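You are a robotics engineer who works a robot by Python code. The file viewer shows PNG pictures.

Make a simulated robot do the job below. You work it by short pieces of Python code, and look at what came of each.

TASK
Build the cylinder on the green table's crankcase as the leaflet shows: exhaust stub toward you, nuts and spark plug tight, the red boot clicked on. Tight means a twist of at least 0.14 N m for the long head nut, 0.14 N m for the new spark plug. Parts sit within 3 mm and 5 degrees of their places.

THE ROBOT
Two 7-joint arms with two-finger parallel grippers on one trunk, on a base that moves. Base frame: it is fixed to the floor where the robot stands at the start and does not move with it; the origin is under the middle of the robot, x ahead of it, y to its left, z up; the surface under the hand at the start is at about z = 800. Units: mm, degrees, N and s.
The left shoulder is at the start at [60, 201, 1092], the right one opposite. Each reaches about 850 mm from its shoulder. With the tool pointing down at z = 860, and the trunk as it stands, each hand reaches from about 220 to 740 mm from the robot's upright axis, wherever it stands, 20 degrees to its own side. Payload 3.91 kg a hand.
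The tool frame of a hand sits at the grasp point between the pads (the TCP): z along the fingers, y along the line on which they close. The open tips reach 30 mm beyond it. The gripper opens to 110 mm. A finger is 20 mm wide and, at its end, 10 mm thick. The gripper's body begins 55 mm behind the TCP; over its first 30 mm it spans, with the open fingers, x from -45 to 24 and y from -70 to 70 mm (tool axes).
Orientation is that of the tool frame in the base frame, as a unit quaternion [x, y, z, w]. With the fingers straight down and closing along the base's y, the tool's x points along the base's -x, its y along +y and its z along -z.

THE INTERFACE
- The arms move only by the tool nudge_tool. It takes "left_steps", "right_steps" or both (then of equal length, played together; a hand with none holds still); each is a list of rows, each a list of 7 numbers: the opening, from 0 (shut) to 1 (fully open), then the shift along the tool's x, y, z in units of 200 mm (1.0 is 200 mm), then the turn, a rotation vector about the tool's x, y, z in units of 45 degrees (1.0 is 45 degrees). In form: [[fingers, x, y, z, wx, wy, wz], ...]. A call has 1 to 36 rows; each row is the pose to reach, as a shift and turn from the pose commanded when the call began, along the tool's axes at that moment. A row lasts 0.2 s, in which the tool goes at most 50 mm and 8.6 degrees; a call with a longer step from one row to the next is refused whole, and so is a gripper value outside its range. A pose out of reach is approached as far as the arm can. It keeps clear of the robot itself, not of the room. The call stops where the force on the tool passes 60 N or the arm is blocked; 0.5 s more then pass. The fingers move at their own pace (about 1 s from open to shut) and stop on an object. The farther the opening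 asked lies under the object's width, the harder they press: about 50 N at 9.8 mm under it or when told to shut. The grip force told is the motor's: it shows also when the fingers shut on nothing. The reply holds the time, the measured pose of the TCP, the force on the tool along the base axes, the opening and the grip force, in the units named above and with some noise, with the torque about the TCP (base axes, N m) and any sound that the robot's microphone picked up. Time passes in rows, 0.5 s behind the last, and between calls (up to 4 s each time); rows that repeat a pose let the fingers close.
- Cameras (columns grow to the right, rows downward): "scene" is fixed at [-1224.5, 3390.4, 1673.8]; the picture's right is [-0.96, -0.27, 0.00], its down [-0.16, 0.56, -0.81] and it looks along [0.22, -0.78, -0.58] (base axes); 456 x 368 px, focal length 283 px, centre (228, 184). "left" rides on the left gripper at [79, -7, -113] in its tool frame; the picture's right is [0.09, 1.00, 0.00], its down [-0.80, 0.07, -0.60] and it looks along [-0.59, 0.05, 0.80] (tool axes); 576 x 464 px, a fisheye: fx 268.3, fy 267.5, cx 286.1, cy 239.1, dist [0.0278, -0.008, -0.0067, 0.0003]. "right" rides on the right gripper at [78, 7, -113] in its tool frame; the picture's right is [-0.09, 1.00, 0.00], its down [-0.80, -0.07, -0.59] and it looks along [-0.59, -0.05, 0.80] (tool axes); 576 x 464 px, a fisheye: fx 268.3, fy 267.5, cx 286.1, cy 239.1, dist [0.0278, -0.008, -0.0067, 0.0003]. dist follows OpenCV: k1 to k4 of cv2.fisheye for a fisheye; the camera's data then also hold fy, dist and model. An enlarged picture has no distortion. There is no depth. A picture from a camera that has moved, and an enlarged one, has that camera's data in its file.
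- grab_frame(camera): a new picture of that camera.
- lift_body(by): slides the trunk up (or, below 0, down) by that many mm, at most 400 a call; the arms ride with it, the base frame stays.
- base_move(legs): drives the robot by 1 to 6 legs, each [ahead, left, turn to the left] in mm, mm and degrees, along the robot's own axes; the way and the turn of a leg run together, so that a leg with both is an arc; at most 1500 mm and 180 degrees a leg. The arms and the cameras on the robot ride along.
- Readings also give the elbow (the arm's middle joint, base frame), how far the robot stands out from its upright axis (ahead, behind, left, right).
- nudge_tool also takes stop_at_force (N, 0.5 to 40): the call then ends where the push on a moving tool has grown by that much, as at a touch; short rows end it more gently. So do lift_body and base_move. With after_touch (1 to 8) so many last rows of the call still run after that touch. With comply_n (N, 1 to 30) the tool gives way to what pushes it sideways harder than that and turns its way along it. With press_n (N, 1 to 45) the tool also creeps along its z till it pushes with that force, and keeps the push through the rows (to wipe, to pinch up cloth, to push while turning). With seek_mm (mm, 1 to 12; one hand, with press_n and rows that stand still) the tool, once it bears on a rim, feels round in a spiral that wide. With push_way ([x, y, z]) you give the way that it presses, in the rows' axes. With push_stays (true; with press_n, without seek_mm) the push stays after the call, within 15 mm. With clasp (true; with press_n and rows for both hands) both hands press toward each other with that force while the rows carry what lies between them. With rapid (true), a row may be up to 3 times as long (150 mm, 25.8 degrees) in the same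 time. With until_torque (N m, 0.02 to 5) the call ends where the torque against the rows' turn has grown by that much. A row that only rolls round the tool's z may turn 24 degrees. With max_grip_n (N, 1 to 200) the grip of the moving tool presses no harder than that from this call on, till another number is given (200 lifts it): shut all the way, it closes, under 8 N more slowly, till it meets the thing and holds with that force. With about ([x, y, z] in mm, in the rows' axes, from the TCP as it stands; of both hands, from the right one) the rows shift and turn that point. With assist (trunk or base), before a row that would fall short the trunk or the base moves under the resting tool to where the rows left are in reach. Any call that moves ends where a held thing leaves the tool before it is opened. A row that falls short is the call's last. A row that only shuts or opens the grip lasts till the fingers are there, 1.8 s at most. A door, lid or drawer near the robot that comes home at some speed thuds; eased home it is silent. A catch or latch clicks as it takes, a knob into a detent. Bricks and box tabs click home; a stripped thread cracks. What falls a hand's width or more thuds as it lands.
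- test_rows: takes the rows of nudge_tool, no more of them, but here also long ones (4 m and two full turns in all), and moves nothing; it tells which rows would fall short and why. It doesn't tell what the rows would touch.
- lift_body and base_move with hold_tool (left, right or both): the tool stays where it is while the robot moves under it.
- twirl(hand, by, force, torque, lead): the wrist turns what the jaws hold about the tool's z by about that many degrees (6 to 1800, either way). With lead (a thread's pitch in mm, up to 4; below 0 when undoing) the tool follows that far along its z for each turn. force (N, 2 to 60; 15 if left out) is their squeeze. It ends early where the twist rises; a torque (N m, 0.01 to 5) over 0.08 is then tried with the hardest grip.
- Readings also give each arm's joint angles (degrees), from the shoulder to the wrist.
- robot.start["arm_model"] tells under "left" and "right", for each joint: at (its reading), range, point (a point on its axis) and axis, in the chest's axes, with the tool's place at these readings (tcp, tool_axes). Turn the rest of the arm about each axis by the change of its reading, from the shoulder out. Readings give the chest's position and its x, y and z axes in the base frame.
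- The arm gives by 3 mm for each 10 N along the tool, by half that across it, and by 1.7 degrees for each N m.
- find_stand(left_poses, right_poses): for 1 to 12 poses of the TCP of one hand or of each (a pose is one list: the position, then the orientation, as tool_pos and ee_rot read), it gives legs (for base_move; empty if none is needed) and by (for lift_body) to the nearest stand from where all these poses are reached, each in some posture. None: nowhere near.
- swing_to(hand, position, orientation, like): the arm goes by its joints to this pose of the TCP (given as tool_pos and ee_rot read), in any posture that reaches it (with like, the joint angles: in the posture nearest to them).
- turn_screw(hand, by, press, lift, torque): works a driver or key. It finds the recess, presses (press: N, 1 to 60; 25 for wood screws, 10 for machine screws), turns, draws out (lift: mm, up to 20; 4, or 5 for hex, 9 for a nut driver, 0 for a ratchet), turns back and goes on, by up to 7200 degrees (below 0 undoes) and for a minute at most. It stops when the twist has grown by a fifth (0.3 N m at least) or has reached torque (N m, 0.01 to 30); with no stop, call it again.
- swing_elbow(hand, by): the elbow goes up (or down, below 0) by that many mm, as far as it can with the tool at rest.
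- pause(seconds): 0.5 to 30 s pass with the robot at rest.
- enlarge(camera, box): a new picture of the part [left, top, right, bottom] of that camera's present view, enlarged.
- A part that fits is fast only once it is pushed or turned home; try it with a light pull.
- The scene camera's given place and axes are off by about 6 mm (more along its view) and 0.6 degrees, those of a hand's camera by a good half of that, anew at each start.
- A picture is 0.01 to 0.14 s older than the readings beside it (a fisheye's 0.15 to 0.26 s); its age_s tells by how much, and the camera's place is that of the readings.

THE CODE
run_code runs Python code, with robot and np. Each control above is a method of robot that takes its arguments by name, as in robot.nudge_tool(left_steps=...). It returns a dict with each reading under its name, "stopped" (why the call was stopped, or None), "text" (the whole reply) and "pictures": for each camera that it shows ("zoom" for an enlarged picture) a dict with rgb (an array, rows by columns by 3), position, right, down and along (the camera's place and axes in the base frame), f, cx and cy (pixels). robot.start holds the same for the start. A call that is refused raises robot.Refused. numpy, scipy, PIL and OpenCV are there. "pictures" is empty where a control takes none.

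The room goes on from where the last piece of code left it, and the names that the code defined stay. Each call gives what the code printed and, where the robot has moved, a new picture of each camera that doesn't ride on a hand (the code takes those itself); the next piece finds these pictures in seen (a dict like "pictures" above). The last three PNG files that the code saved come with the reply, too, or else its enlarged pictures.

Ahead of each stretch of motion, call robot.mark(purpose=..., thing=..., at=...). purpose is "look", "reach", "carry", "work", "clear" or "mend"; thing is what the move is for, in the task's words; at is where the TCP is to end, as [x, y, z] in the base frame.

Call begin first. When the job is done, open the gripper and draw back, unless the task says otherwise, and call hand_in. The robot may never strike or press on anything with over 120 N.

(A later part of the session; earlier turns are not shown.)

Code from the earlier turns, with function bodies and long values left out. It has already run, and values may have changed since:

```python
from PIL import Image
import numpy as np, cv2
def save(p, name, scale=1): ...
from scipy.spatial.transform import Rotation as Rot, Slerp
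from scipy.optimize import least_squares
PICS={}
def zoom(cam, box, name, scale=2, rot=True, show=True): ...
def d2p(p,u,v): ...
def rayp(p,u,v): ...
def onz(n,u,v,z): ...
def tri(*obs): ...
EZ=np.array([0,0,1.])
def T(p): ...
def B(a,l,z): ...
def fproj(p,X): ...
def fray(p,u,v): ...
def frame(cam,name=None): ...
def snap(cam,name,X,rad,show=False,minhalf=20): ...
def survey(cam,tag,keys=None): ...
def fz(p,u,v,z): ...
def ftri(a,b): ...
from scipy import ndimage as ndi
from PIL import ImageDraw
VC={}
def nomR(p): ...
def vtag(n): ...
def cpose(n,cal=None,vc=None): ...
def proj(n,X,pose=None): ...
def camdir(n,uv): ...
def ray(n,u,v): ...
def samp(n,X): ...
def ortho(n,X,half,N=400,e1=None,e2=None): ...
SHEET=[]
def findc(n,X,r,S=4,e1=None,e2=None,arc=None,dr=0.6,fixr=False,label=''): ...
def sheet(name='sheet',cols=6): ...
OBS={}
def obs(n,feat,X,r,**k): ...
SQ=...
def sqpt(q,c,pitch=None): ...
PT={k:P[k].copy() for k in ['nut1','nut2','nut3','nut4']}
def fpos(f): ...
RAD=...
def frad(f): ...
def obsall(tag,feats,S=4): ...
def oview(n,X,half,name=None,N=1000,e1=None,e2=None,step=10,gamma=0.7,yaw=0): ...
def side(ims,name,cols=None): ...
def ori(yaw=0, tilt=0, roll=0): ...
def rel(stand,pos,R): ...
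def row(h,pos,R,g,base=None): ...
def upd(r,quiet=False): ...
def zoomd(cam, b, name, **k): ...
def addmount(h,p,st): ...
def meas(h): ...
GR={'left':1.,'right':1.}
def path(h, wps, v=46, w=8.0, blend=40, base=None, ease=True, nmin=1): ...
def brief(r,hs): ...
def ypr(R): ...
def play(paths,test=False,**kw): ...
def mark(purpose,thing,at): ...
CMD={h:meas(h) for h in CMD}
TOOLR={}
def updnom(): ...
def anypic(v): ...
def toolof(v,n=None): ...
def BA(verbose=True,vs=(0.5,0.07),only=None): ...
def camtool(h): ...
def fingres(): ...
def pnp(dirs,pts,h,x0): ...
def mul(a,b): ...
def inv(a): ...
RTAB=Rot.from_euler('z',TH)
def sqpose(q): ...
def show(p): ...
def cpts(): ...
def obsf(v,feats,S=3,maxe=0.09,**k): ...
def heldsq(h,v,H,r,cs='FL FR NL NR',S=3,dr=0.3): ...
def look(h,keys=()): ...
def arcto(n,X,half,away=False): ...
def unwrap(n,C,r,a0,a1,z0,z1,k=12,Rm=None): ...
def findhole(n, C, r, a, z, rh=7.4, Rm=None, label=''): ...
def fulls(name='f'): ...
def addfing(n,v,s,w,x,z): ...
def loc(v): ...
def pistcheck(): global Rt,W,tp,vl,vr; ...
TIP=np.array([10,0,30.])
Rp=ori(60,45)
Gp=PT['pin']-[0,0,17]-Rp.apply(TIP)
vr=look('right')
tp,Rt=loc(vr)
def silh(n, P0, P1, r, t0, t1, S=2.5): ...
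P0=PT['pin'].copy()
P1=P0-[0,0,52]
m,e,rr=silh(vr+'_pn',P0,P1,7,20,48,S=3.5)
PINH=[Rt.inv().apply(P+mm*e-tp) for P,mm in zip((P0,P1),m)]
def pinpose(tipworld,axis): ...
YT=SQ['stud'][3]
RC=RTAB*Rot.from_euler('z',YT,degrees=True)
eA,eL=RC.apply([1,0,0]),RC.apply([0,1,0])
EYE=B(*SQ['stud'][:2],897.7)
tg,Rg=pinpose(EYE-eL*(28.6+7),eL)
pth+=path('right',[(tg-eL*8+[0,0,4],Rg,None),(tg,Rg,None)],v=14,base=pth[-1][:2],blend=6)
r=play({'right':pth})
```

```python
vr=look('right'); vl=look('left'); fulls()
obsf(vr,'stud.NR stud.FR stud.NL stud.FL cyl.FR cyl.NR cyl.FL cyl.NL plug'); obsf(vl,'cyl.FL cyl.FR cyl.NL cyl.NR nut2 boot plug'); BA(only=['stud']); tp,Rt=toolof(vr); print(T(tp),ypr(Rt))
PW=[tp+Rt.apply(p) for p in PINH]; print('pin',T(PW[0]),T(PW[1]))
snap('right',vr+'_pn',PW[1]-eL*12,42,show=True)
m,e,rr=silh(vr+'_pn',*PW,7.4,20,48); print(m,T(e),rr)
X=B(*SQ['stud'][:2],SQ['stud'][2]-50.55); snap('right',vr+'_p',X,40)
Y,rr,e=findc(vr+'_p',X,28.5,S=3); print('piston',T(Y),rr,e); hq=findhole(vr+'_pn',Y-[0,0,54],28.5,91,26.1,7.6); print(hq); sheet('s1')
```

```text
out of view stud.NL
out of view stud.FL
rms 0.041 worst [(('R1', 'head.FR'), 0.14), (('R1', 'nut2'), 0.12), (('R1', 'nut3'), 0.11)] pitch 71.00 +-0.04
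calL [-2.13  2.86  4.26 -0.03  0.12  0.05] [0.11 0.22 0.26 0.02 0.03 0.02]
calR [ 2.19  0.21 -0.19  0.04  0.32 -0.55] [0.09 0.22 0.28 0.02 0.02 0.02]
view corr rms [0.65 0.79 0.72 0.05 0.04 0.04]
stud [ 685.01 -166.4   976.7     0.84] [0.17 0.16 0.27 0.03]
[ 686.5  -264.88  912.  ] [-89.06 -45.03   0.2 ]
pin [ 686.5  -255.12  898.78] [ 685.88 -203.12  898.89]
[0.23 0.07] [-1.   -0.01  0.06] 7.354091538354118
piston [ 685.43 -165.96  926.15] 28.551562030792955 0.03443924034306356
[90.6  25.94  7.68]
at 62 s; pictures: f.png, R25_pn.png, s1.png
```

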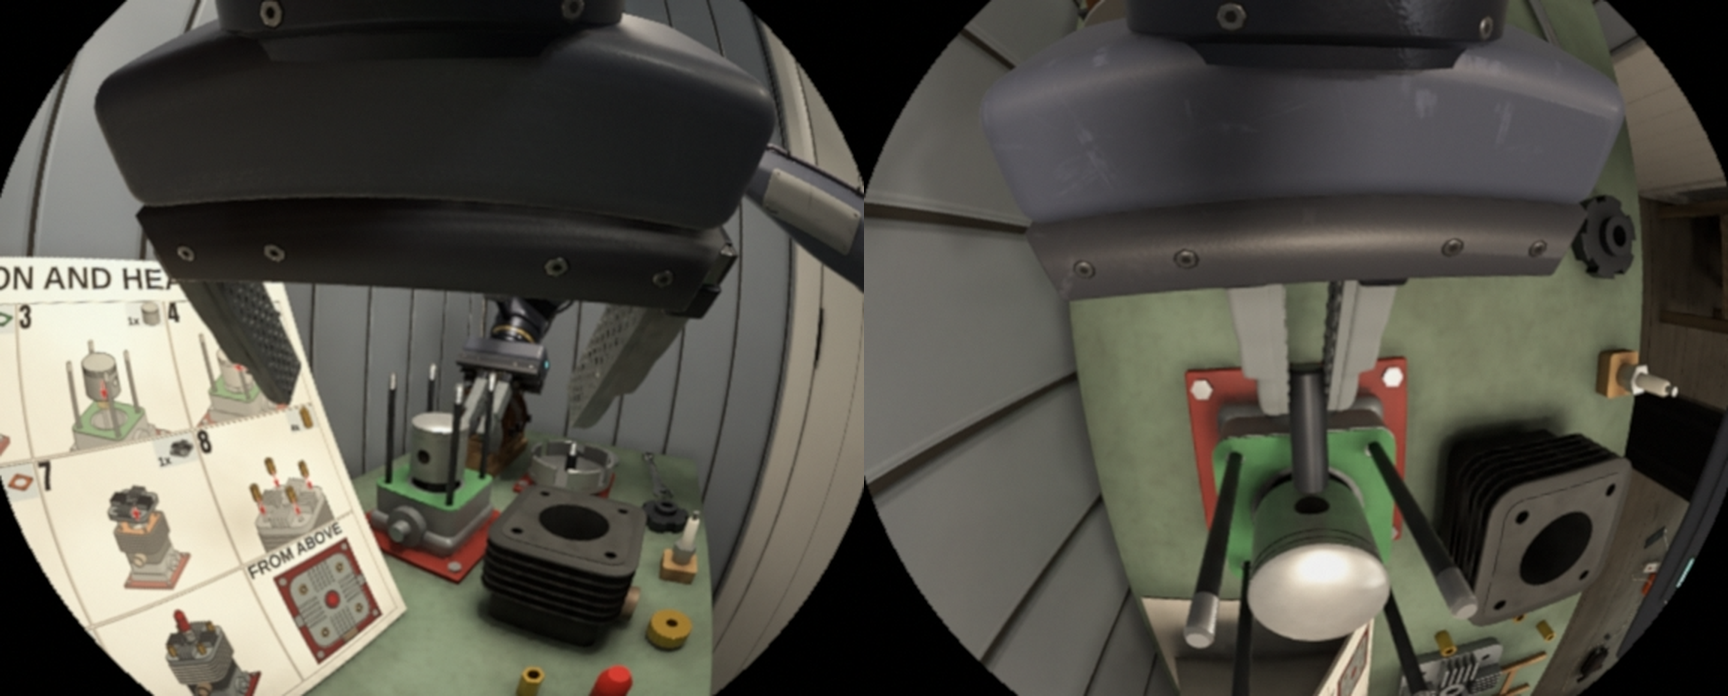

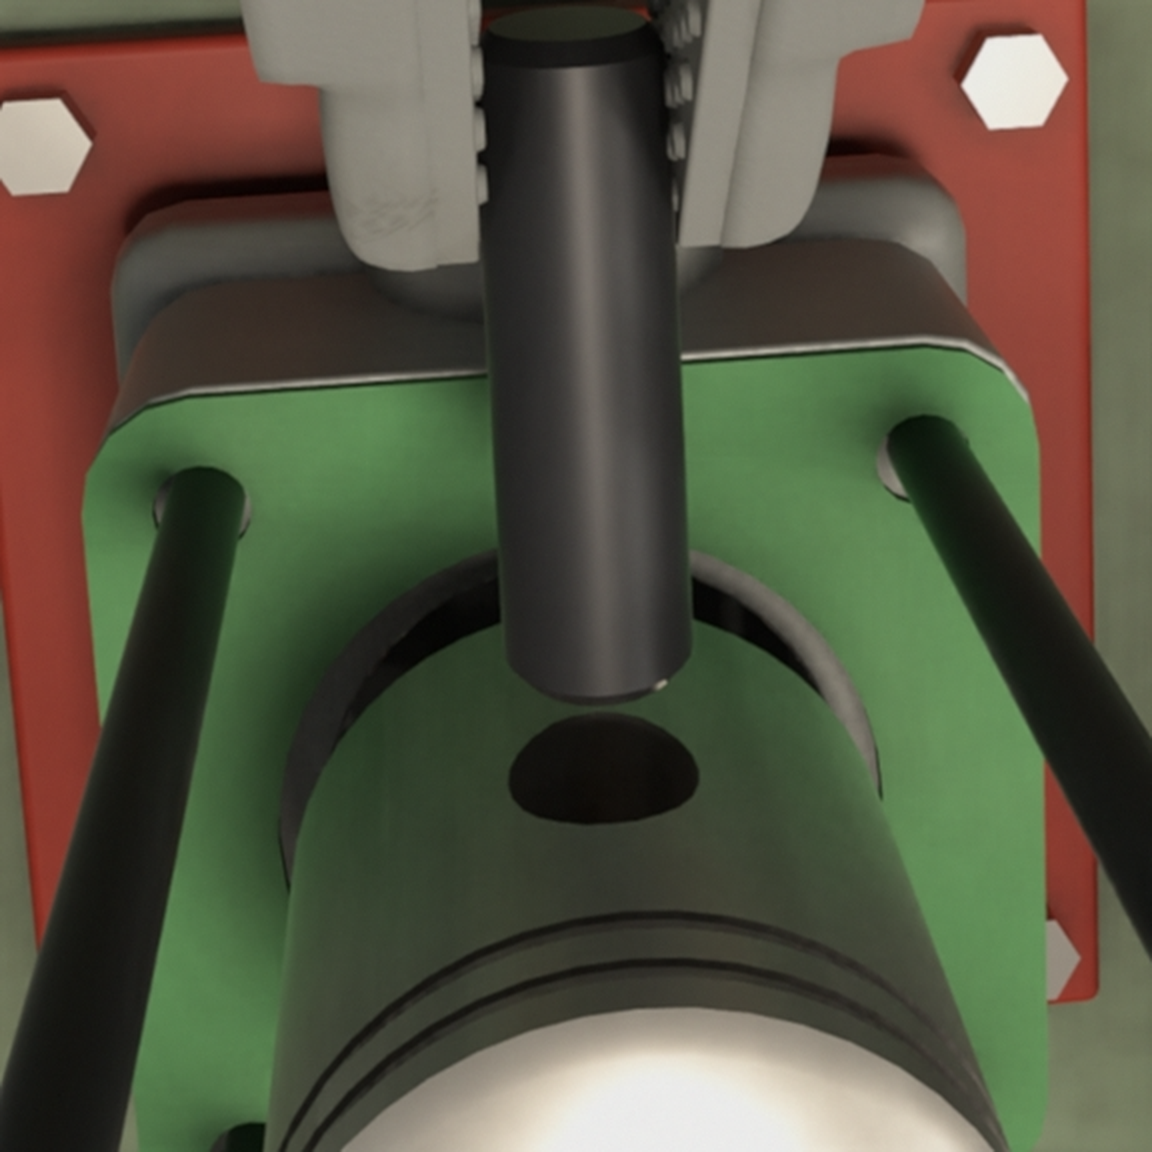

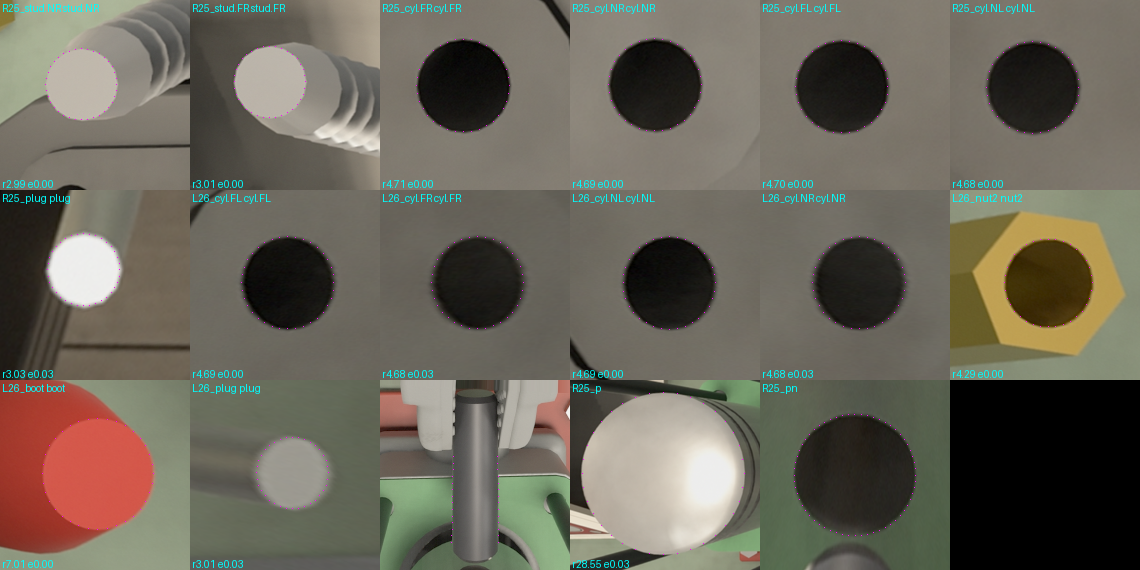

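```python
CMD['right']=(tp,Rt)
p1=tp+eL*5+[0,0,-0.6]; p2=p1+eL*36.5-eA*0.2
mark('work','piston pin',p2)
r=play({'right':path('right',[(p1,Rt,None),(p2,Rt,None)],v=2.6,ease=False,blend=1)},stop_at_force=9)
```

```text
t 66.0 stopped: None
  right T [ 685.94 -223.41  912.7 ] ypr [-89.1  -44.95   0.35] F [-0.2 -0.3 -1.2] M [-0.04 -0.01 -0.03] w 13.6 gf 50.1
  >> ["right joints allow a turn about the tool's z of: [120.0, -270.0]", 'stops so far: 1, the hardest at 63 N']
at 66 s; pictures: scene
```

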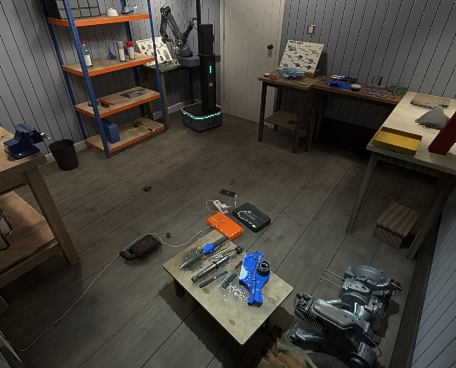

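```python
vr=look('right')
obsf(vr,'stud.NR stud.FR cyl.FR cyl.NR cyl.FL cyl.NL plug'); tp,Rt=loc(vr); SHEET.clear()
PW=[tp+Rt.apply(p) for p in PINH]; print('pin',T(PW[0]),T(PW[1]),'tip',T(tp+Rt.apply(TIP)))
snap('right',vr+'_pn',PW[0]+eL*22,48,show=True)
Y,rr,e=findc(vr+'_pn',X,28.5,S=3); print('piston',T(Y),rr,e); SHEET.clear()
```

```text
R27 n 7 maxres 2.6 TCP [ 685.25 -224.06  911.28] [-89.16 -44.96   0.19]
pin [ 685.26 -214.32  898.05] [ 684.72 -162.32  898.09] tip [ 684.94 -195.78  897.12]
piston [ 685.07 -165.89  926.15] 28.521058346341768 0.030415213725929036
at 66 s; pictures: R27_pn.png
```

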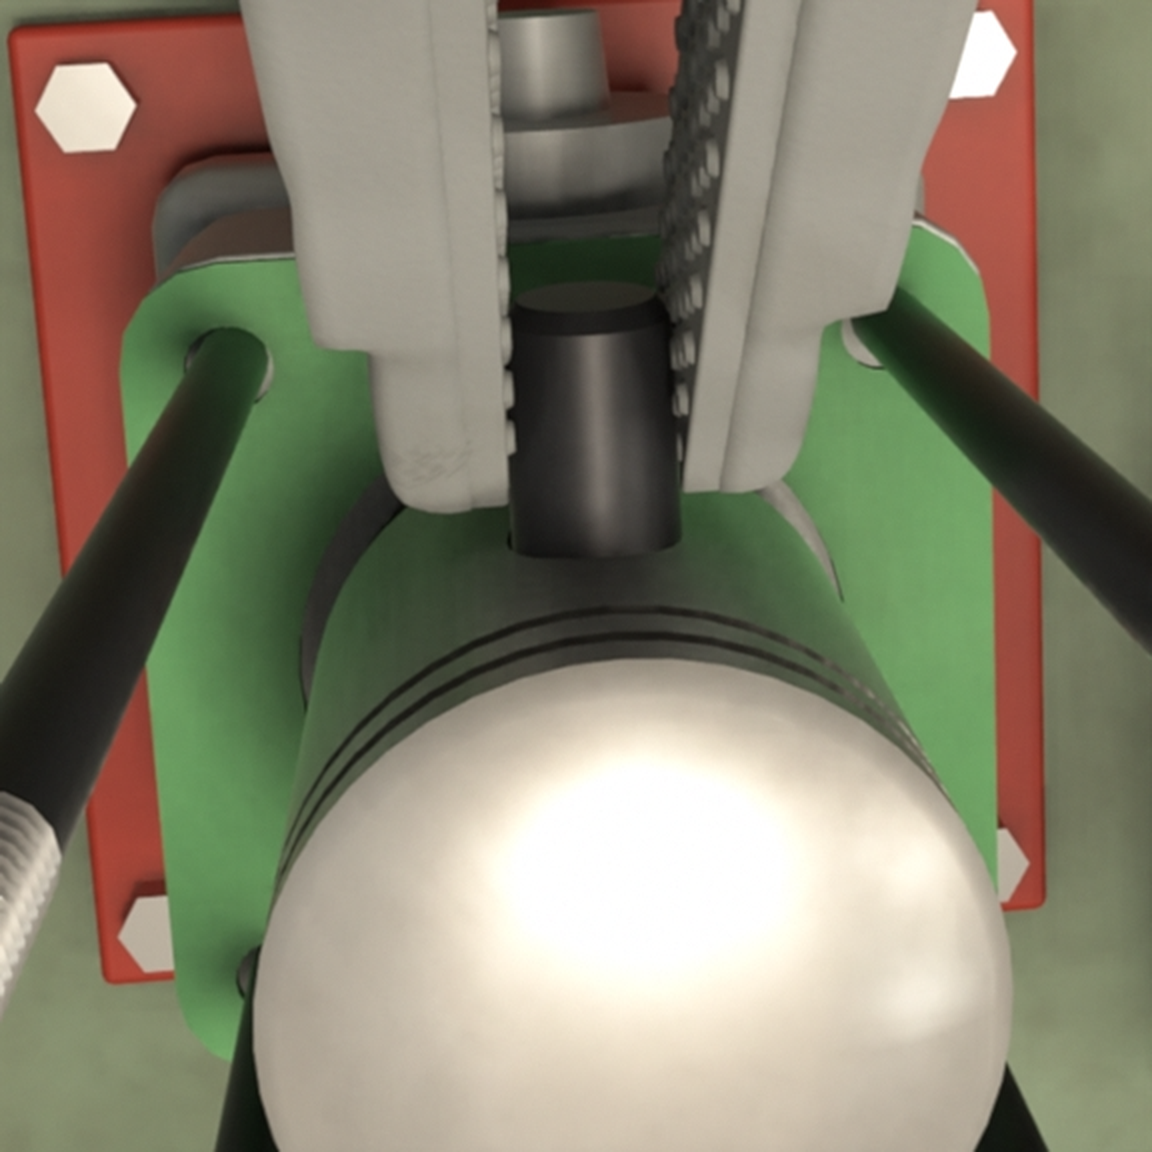

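```python
CMD['right']=(tp,Rt); g=24/110; GR['right']=g
pb=tp-eL*24+[0,0,0.9]+eA*0.4
pth=[(tp,Rt,g)]+path('right',[(pb,Rt,None)],v=10)+[(pb,Rt,g),(pb,Rt,0.)]
r=play({'right':pth},max_grip_n=15)
if not r['stopped'] and r['right_grip_width']<3:
    pe=pb+eL*31
    mark('work','piston pin',pe)
    r=play({'right':path('right',[(pe,Rt,None)],v=2.4,ease=False)},stop_at_force=7)
```

```text
t 69.4 stopped: None
  right T [ 685.8  -247.09  911.6 ] ypr [-88.82 -45.01   0.2 ] F [-0.15 -0.17 -0.6 ] M [ 0.01 -0.02  0.01] w 0.1 gf 0.2
  >> ["right joints allow a turn about the tool's z of: [120.0, -260.0]", 'stops so far: 1, the hardest at 63 N']
t 72.3 stopped: None
  right T [ 684.76 -220.76  912.1 ] ypr [-89.05 -44.75   0.24] F [-0.78 -5.81  0.  ] M [-0.08 -0.05  0.04] w 0.1 gf 0.1
  >> ["right joints allow a turn about the tool's z of: [120.0, -270.0]", 'stops so far: 1, the hardest at 63 N']
at 72 s; pictures: scene
```

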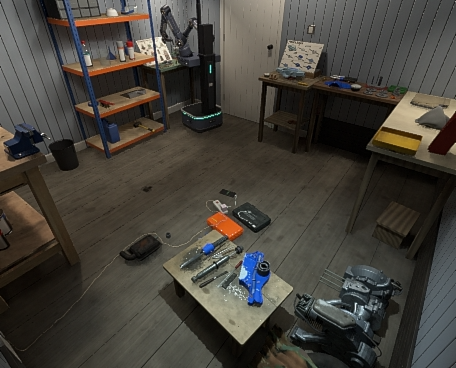

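```python
vr=look('right'); vl=look('left')
obsf(vr,'stud.NR stud.FR cyl.FR cyl.NR cyl.FL cyl.NL plug'); obsf(vl,'cyl.FL cyl.FR cyl.NL cyl.NR nut2 boot plug'); loc(vl); tp,Rt=loc(vr); SHEET.clear()
print('tip',T(tp+Rt.apply(TIP)))
EYE=B(*SQ['stud'][:2],898.1)
snap('right',vr+'_pn',EYE-eL*15,48,show=True)
Y,rr,e=findc(vr+'_pn',X,28.5,S=3); print('piston',T(Y),rr,e); SHEET.clear()
snap('left',vl+'_pn',EYE+eL*27,14,minhalf=14)
side([oview(vl+'_pn',EYE+eL*d,12,N=500,e1=-eA,e2=-EZ,step=6,gamma=.4) for d in (26,28)],'o1')
```

```text
L29 n 7 maxres 1.0 TCP [ 563.42   53.37 1030.36] [-61.01  47.77  -0.21]
R28 n 7 maxres 2.9 TCP [ 685.7  -220.08  912.52] [-88.92 -44.99   0.22]
tip [ 685.29 -191.8   898.37]
piston [ 684.85 -165.82  926.15] 28.510544191829517 0.031126417543829277
at 72 s; pictures: R28_pn.png, o1.png
```

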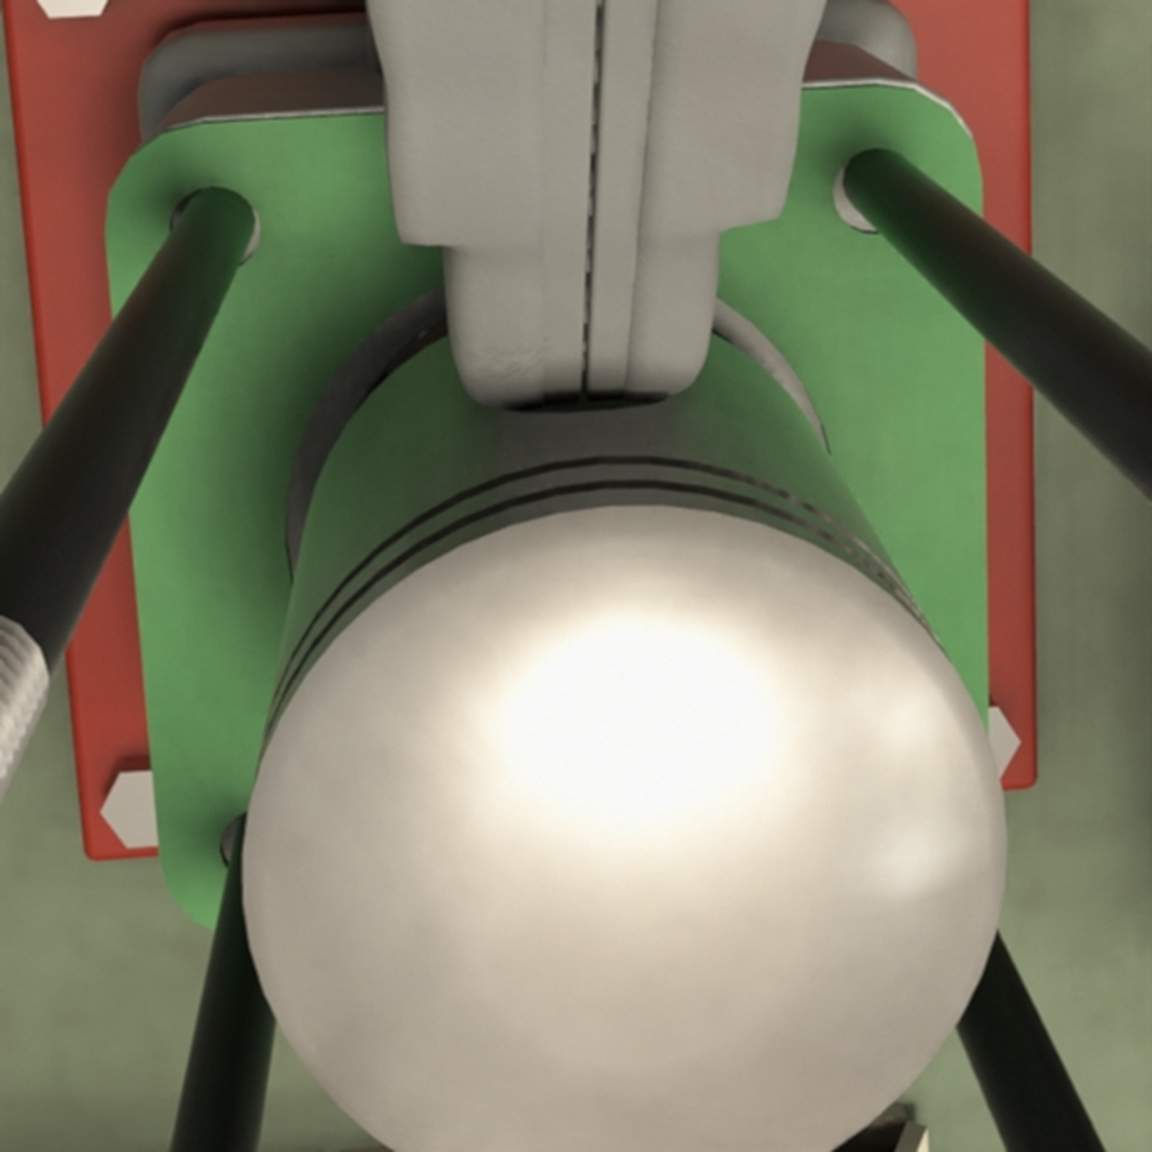

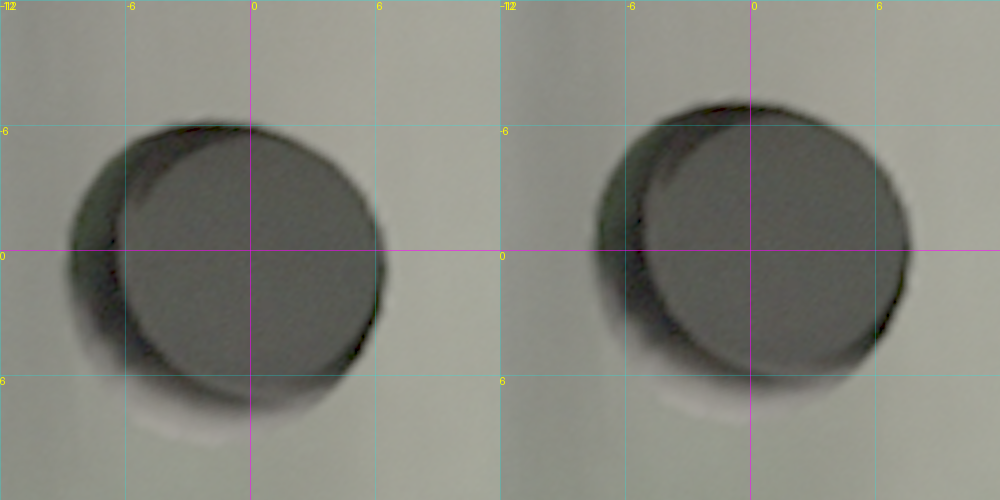

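```python
CMD['right']=(tp+eL*2.5,Rt)
q=SQ['cyl']; WC=sqpose(q); print(q, findc('L1_cyl',fpos('cyl.C'),29,S=2)[1]); SHEET.clear()
Gc=WC[0]+WC[1].apply([0,-42.0,30-24]); Rc_=ori(q[3])
pth=path('right',[(tp-eL*50+[0,0,25],None,None),(B(610,-275,985),ori(-55,-22),40),(Gc+B(0,-8,72),ori(-5,0),56),(Gc+[0,0,42],Rc_,56)],v=38,blend=35)
for p,R_,g in pth[::2]: print('TCP',T(p).round(),'tip',T(p+R_.apply([0,0,30])).round(),'body+y',T(p+R_.apply([24,66,-55])).round(),T(p+R_.apply([-24,66,-55])).round())
play({'right':pth},test=True)
```

```text
[ 532.44 -123.65  885.25    0.85] 28.87784668877752
TCP [ 686. -231.  919.] tip [ 686. -209.  898.] body+y [ 752. -252.  975.] [ 753. -285.  941.]
TCP [ 678. -270.  943.] tip [ 676. -250.  921.] body+y [ 744. -284. 1000.] [ 748. -319.  968.]
TCP [ 649. -272.  961.] tip [ 645. -256.  936.] body+y [ 714. -263. 1022.] [ 726. -301.  995.]
TCP [ 621. -274.  978.] tip [ 615. -263.  951.] body+y [ 678. -243. 1039.] [ 700. -280. 1019.]
TCP [ 596. -257.  981.] tip [ 590. -250.  953.] body+y [ 639. -209. 1043.] [ 671. -241. 1027.]
TCP [ 575. -229.  975.] tip [ 570. -224.  946.] body+y [ 598. -169. 1037.] [ 638. -193. 1027.]
TCP [ 553. -200.  969.] tip [ 551. -198.  939.] body+y [ 555. -133. 1028.] [ 601. -148. 1023.]
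TCP [ 534. -174.  960.] tip [ 534. -174.  930.] body+y [ 516. -106. 1015.] [ 564. -111. 1015.]
TCP [ 533. -166.  933.] tip [ 533. -166.  903.] body+y [ 508. -100.  988.] [556. -99. 988.]
17 rows: every row is in reach
at 72 s; pictures: scene
```

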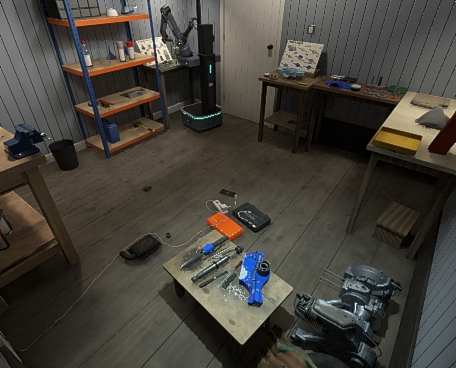

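```python
mark('reach','cylinder',Gc)
r=play({'right':pth})
```

```text
t 76.3 stopped: None
  right T [ 534.18 -163.6   932.6 ] ypr [1.02 0.11 0.02] F [-0.24 -0.74  0.9 ] M [ 0.   -0.03  0.02] w 57.0 gf 0.1
  >> ["right joints allow a turn about the tool's z of: [210.0, -230.0]", 'stops so far: 1, the hardest at 63 N']
at 76 s; pictures: scene
```

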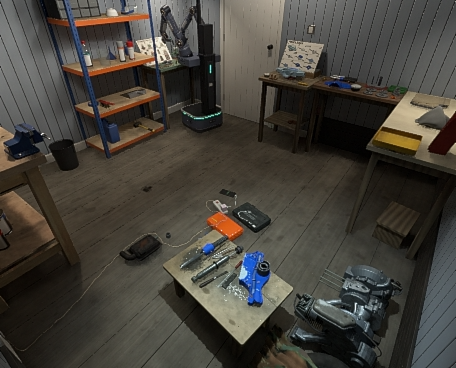

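```python
vr=look('right'); vl=look('left'); fulls()
obsf(vr,'cyl.FR cyl.NR cyl.NL plug boot nut4 nut3'); obsf(vl,'cyl.FL cyl.NL nut2 boot plug'); loc(vl); tp,Rt=loc(vr)
# bolt heads of the crankcase plate and the clutch, as further landmarks
snap('left',vl+'_case',B(685,-166,890),85,show=True); print(T(Gc)); sheet('s1')
```

```text
dropped plug 3.03 0.37
L31 n 4 maxres 2.0 TCP [ 563.2    54.34 1030.19] [-60.93  47.86  -0.2 ]
R30 n 7 maxres 2.4 TCP [ 532.98 -163.25  932.68] [1.11 0.02 0.03]
[ 533.06 -165.65  891.25]
at 76 s; pictures: f.png, L31_case.png, s1.png
```

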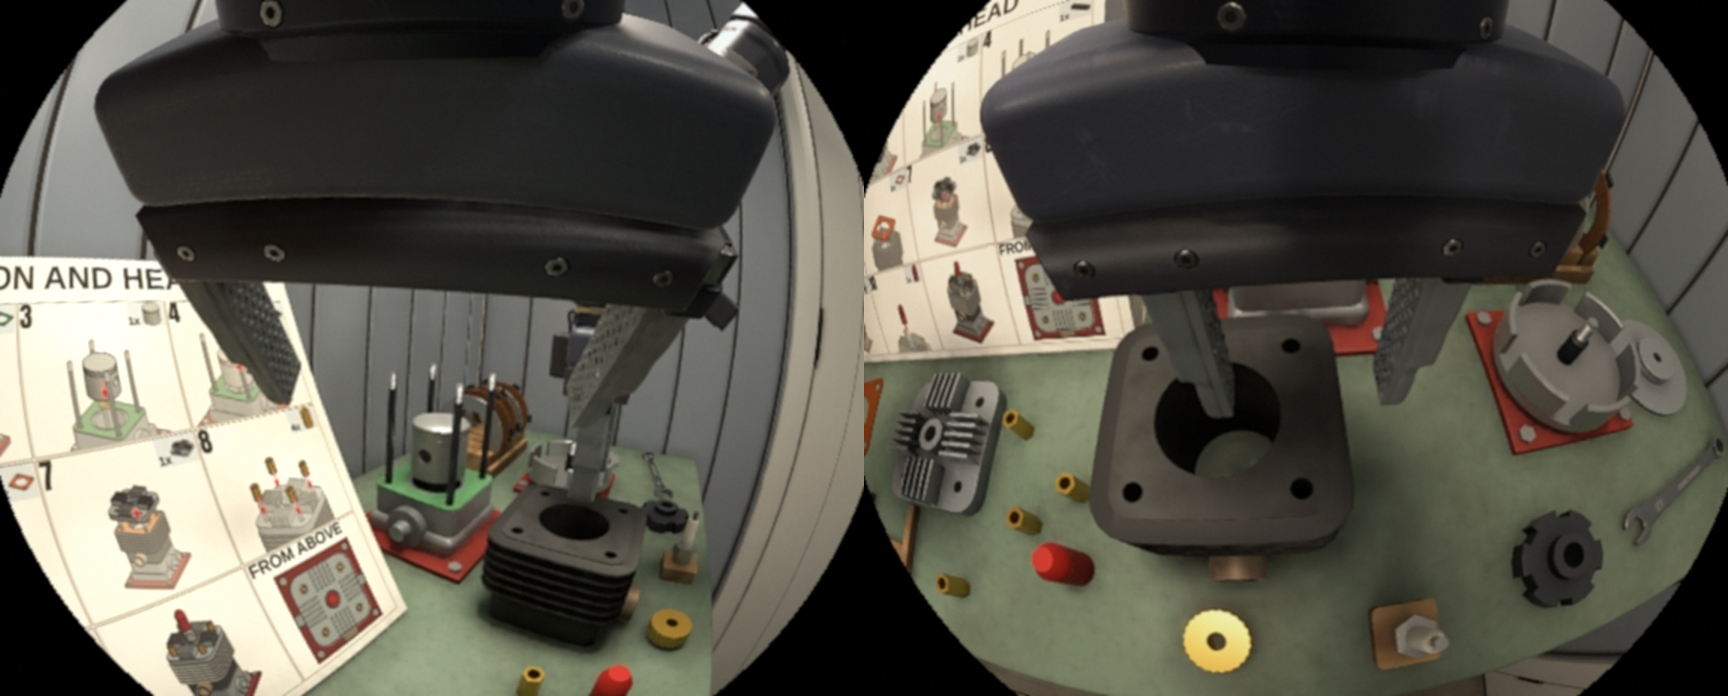

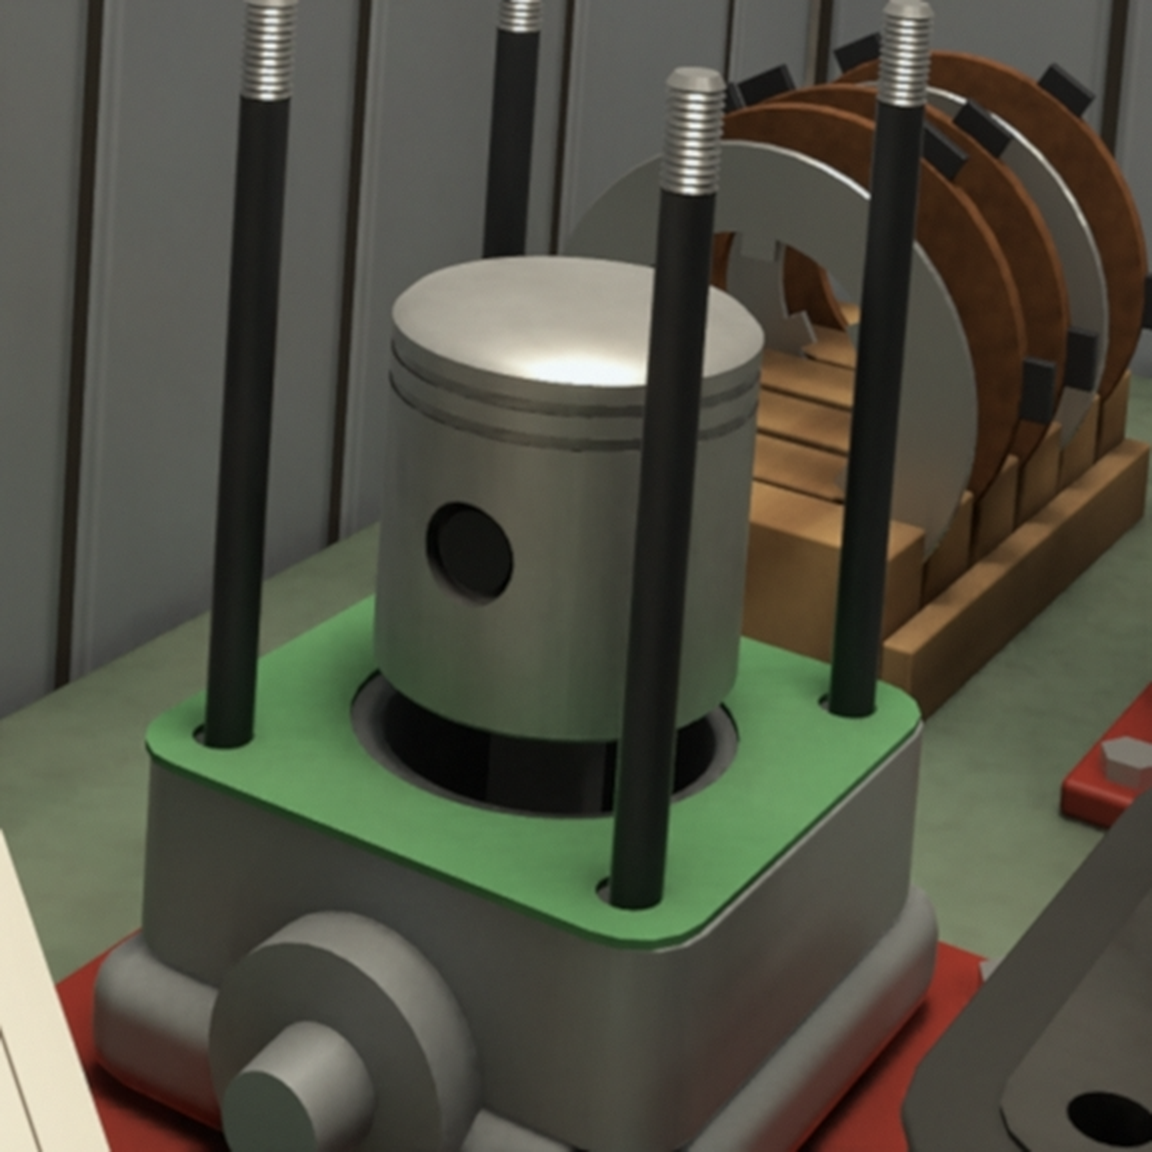

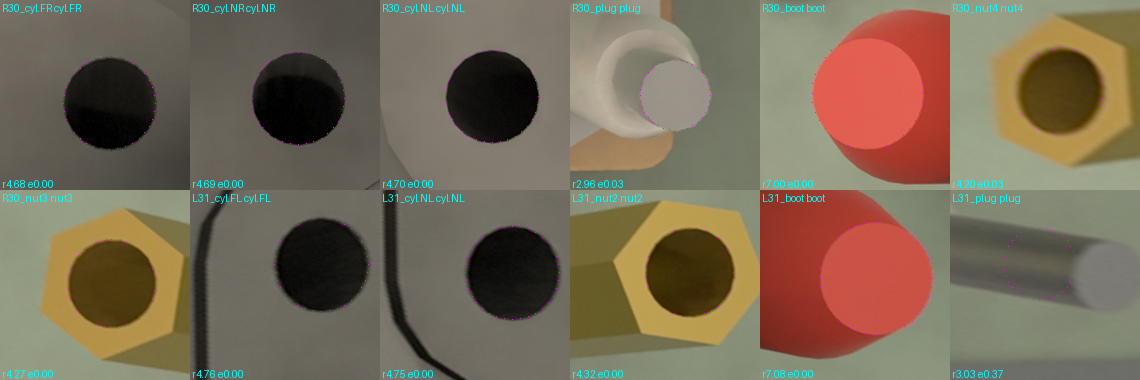

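```python
PICS['R0_a']=PICS['r_cyl']; PICS['R0_b']=PICS['r_rack']; PICS['L0_a']=PICS['l_plug']
PT['knob']=tri(('R0_a',199,700),('L0_a',394,257))[0]; PT['hub']=tri(('R0_a',1088,915),('L0_a',859,433))[0]; PT['shaft']=tri(('R0_b',489,1040),('L0_a',963,199))[0]
for k,n,r0 in (('knob','R0_a',5.3),('hub','R0_a',9.5),('shaft','R0_b',4)):
    Y,rr,e=findc(n,PT[k],r0,S=2,dr=1.2); RAD[k]=rr; print(k,T(PT[k]),rr,e); obs(n,k,PT[k],rr,S=2); obs('L0_a',k,PT[k],rr,S=2)
obsf(vr,'knob hub shaft',S=4); obsf(vl,'knob hub',S=4); sheet('s1'); BA(only=['knob','hub','shaft','cyl','stud'])
q=SQ['cyl']; WC=sqpose(q); Gc=WC[0]+WC[1].apply([0,-42.0,30-24]); Rc_=ori(q[3])
CMD['right']=toolof(vr)
r=play({'right':path('right',[(Gc+[0,0,20],Rc_,None),(Gc,Rc_,46)],v=5,ease=False)},stop_at_force=8)
if not r['stopped']: r=play({'right':[(Gc,Rc_,0.)]},max_grip_n=200)
```

```text
knob [ 429.12 -111.74  817.22] 5.1816718984157 0.0002774101897387027
hub [ 447.26 -318.44  827.2 ] 8.222018693020269 0.0033968940033979322
shaft [ 588.71 -368.9   864.57] 3.983253722476744 0.00730211248169077
rms 0.042 worst [(('R1', 'head.FR'), 0.14), (('L0', 'knob'), 0.13), (('R1', 'nut2'), 0.13)] pitch 71.00 +-0.04
calL [-2.14  2.86  4.2  -0.02  0.1   0.06] [0.11 0.2  0.25 0.02 0.02 0.02]
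calR [ 2.25  0.38 -0.32  0.04  0.29 -0.56] [0.08 0.19 0.27 0.02 0.02 0.02]
view corr rms [0.66 0.79 0.73 0.06 0.04 0.05]
cyl [ 532.44 -123.71  885.37    0.82] [0.14 0.13 0.23 0.02]
stud [ 684.98 -166.5   976.84    0.82] [0.15 0.14 0.24 0.03]
hub [ 447.29 -319.98  824.72] [0.2  0.21 0.3 ]
knob [ 429.21 -111.83  817.38] [0.17 0.15 0.25]
shaft [ 587.93 -367.86  867.89] [0.19 0.3  0.32]
t 78.6 stopped: None
  right T [ 533.81 -167.21  892.  ] ypr [ 0.57  0.02 -0.11] F [ 0.34 -0.3  -0.1 ] M [ 0.02  0.01 -0.01] w 48.1 gf 0.0
  >> ["right joints allow a turn about the tool's z of: [210.0, -230.0]", 'stops so far: 1, the hardest at 63 N']
t 79.1 stopped: None
  right T [ 534.12 -165.57  890.9 ] ypr [ 0.68 -0.02  0.11] F [-0.6   0.41  0.1 ] M [ 0.01 -0.08  0.15] w 29.6 gf 49.9
  >> ["right joints allow a turn about the tool's z of: [210.0, -230.0]", 'stops so far: 1, the hardest at 63 N']
at 79 s; pictures: scene, s1.png
```

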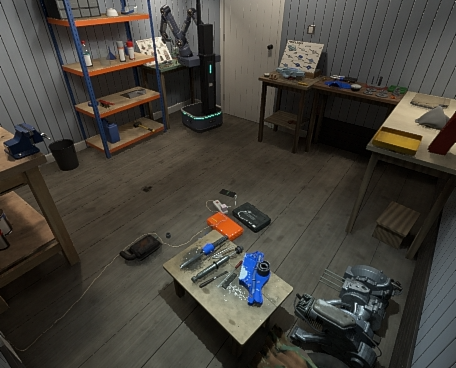

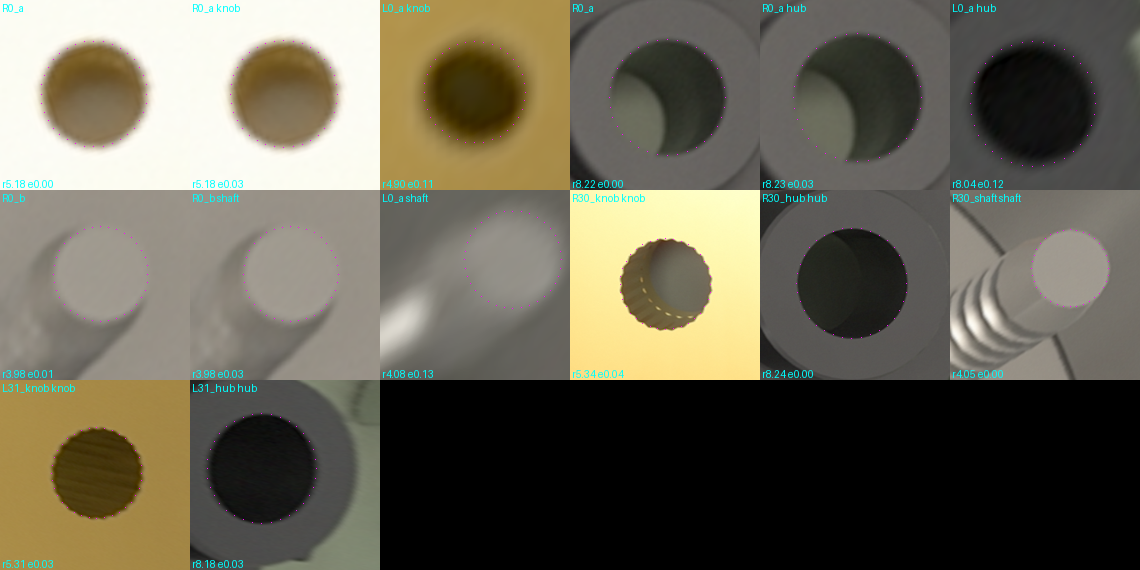

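```python
for k in ('knob','hub','shaft'): del OBS[('L0',k)]
RAD['knob']=5.3
vr=look('right'); obsf(vr,'knob hub shaft plug'); tp,Rt=loc(vr); SHEET.clear()
HC=heldsq('right',vr,mul(inv((tp,Rt)),WC),4.7); print(show(mul((tp,Rt),HC))); HC0=HC; sheet('s1')
CMD['right']=(tp,Rt)
mark('carry','cylinder',B(685.6,-208.5,957))
r=play({'right':path('right',[(tp+[0,0,45],Rt,None)],v=12)})
```

```text
R32 n 4 maxres 1.9 TCP [ 533.26 -165.83  891.41] [ 0.61 -0.06  0.03]
held: err 0.01 [ 0.35 42.11  6.01]
ALz [ 532.45 -123.73  885.42]  rot(A,L,z) [ 0.07 -0.03  0.83]
t 80.9 stopped: None
  right T [ 532.69 -166.58  936.3 ] ypr [ 0.68  0.11 -0.56] F [  0.37   1.23 -23.  ] M [-0.93  0.    0.03] w 29.4 gf 50.3
  >> ["right joints allow a turn about the tool's z of: [210.0, -230.0]", 'stops so far: 1, the hardest at 63 N']
at 81 s; pictures: scene, s1.png
```

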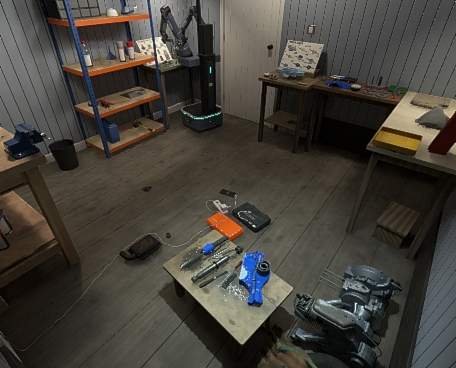

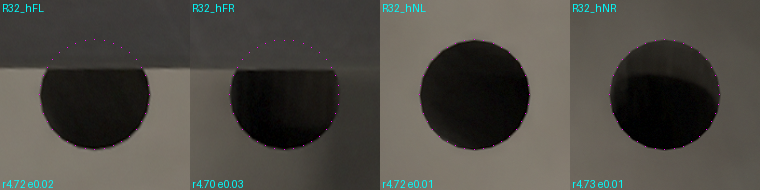

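```python
vr=look('right'); vl=look('left'); fulls(); obsf(vr,'knob hub shaft plug'); tp,Rt=loc(vr); SHEET.clear()
HC=heldsq('right',vr,HC,4.7,S=5); print(show(mul((tp,Rt),HC)), np.degrees((HC[1]*HC0[1].inv()).as_rotvec())); sheet('s1')
```

```text
R33 n 4 maxres 12.2 TCP [ 533.11 -167.16  936.83] [ 0.54  0.19 -1.33]
held: err 0.01 [ 0.12 42.27  6.37]
ALz [ 532.61 -125.06  929.48]  rot(A,L,z) [-1.64 -0.34  0.53] [ 0.35 -0.05  0.22]
at 81 s; pictures: f.png, s1.png
```

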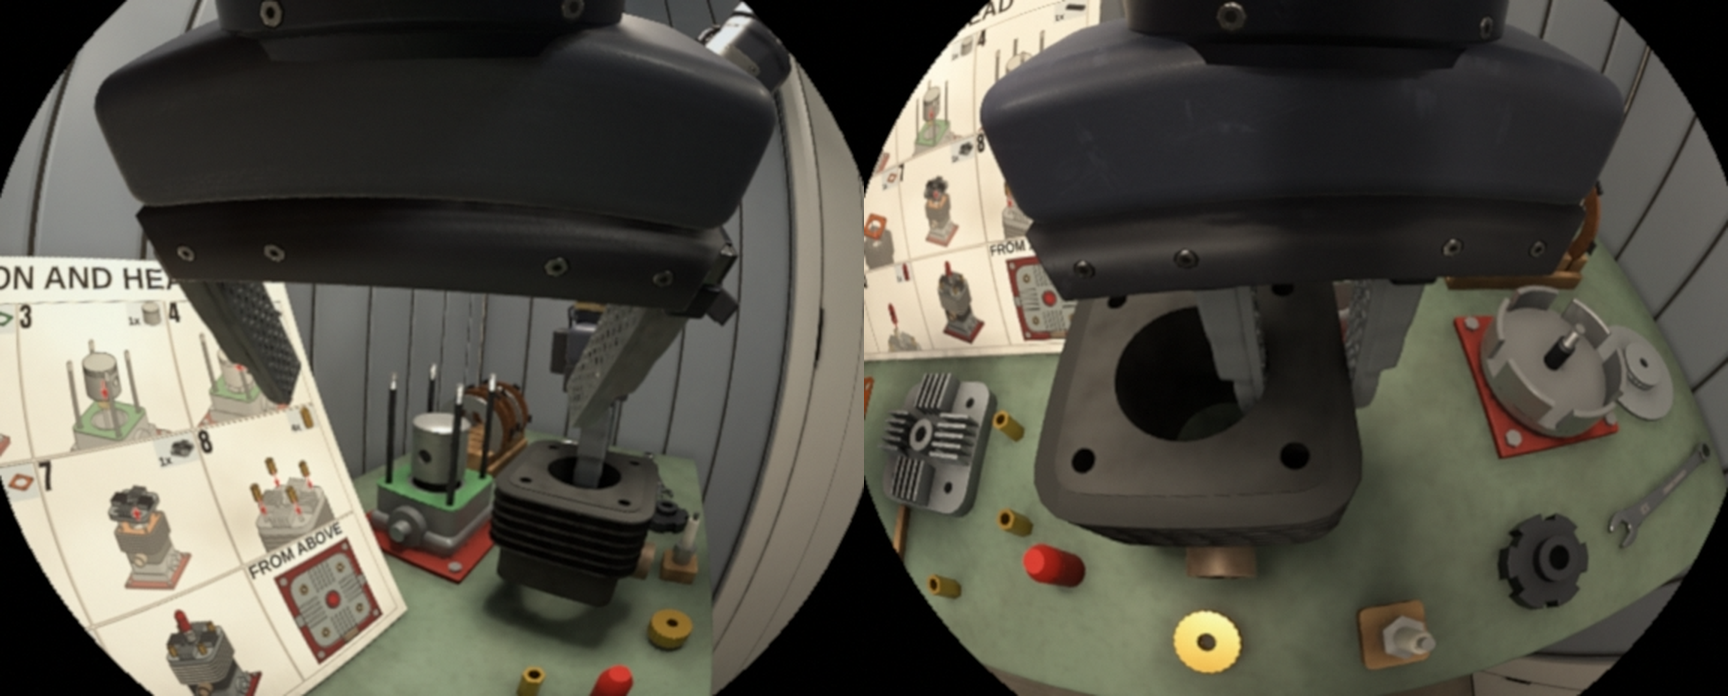

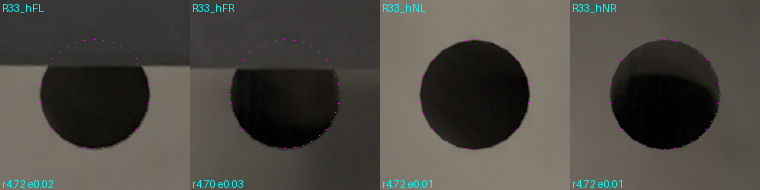

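```python
def loc(v,w=1,keep=True):
    ks=[k for k in OBS if k[0]==v]
    def f(x):
        VC[v]=x.copy(); r=[x[:3]/.85*w,x[3:]/.06*w]; tp,Rt=toolof(v)
        for t in TOOLR[v]: r+=[(tp-t[0])/.85*w,np.degrees((Rt*t[1].inv()).as_rotvec())/.08*w]
        for k in ks:
            o,Rm=cpose(OBS[k][0]); D=(fpos(k[1])-o)@Rm; r.append(np.cross(D,OBS[k][1])/np.hypot(np.linalg.norm(D)*1.2e-4,.05))
        return np.concatenate(r)
    s=least_squares(f,np.zeros(6),loss='soft_l1',f_scale=2.5); f(s.x); tp,Rt=toolof(v)
    if not keep:
        for k in ks: del OBS[k]
    print(v,'n',len(ks),'maxres %.1f'%np.abs(s.fun).max(),'TCP',T(tp),ypr(Rt)); return tp,Rt
obsf(vr,'nut1 nut2 nut3 boot head.FR',S=6); tp,Rt=loc(vr,w=.1,keep=False); SHEET.clear(); print(show(mul((tp,Rt),HC)))
q=SQ['stud'].copy(); q[2]+=85+8
tg,Rg=mul(sqpose(q),inv(HC)); print(T(tg),ypr(Rg))
# rows are taken along the commanded axes, which differ from the sagging true ones
Rcmd=CMD['right'][1]; Rg_c=Rg*Rt.inv()*Rcmd; CMD['right']=(tp,Rcmd)
pth=path('right',[(np.r_[tp[:2],1098]+B(8,-8,0),Rg_c,None),(np.r_[tg[:2],1098],None,None)],v=26,blend=45)
pth+=path('right',[(tg,Rg_c,None)],v=8,base=pth[-1][:2])
print([tuple(np.round(T(p[0])).astype(int).tolist()) for p in pth])
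play({'right':pth},test=True)
r=play({'right':pth})
```

```text
dropped nut2 4.33 0.29
R33 n 8 maxres 1.5 TCP [ 533.48 -166.68  936.16] [ 0.51 -0.03 -1.6 ]
ALz [ 532.97 -124.61  928.61]  rot(A,L,z) [-1.9  -0.12  0.51]
[ 685.74 -208.79 1075.99] [ 0.83 -0.14  0.31]
[(534, -167, 946), (535, -168, 965), (536, -169, 989), (537, -170, 1013), (538, -172, 1037), (540, -173, 1061), (546, -175, 1079), (558, -178, 1092), (576, -183, 1097), (599, -188, 1098), (622, -194, 1098), (646, -199, 1098), (666, -204, 1098), (679, -207, 1098), (686, -209, 1098), (686, -209, 1095), (686, -209, 1089), (686, -209, 1082), (686, -209, 1078), (686, -209, 1076)]
20 rows: every row is in reach
t 85.8 stopped: None
  right T [ 685.97 -211.75 1076.2 ] ypr [ 0.91 -0.09  1.73] F [  0.43   0.28 -23.  ] M [-1.04 -0.02 -0.02] w 29.4 gf 50.4
  >> ["right joints allow a turn about the tool's z of: [190.0, -190.0]", 'stops so far: 1, the hardest at 63 N']
at 86 s; pictures: scene, 580_zoom.png, 581_zoom.png, 582_zoom.png
```

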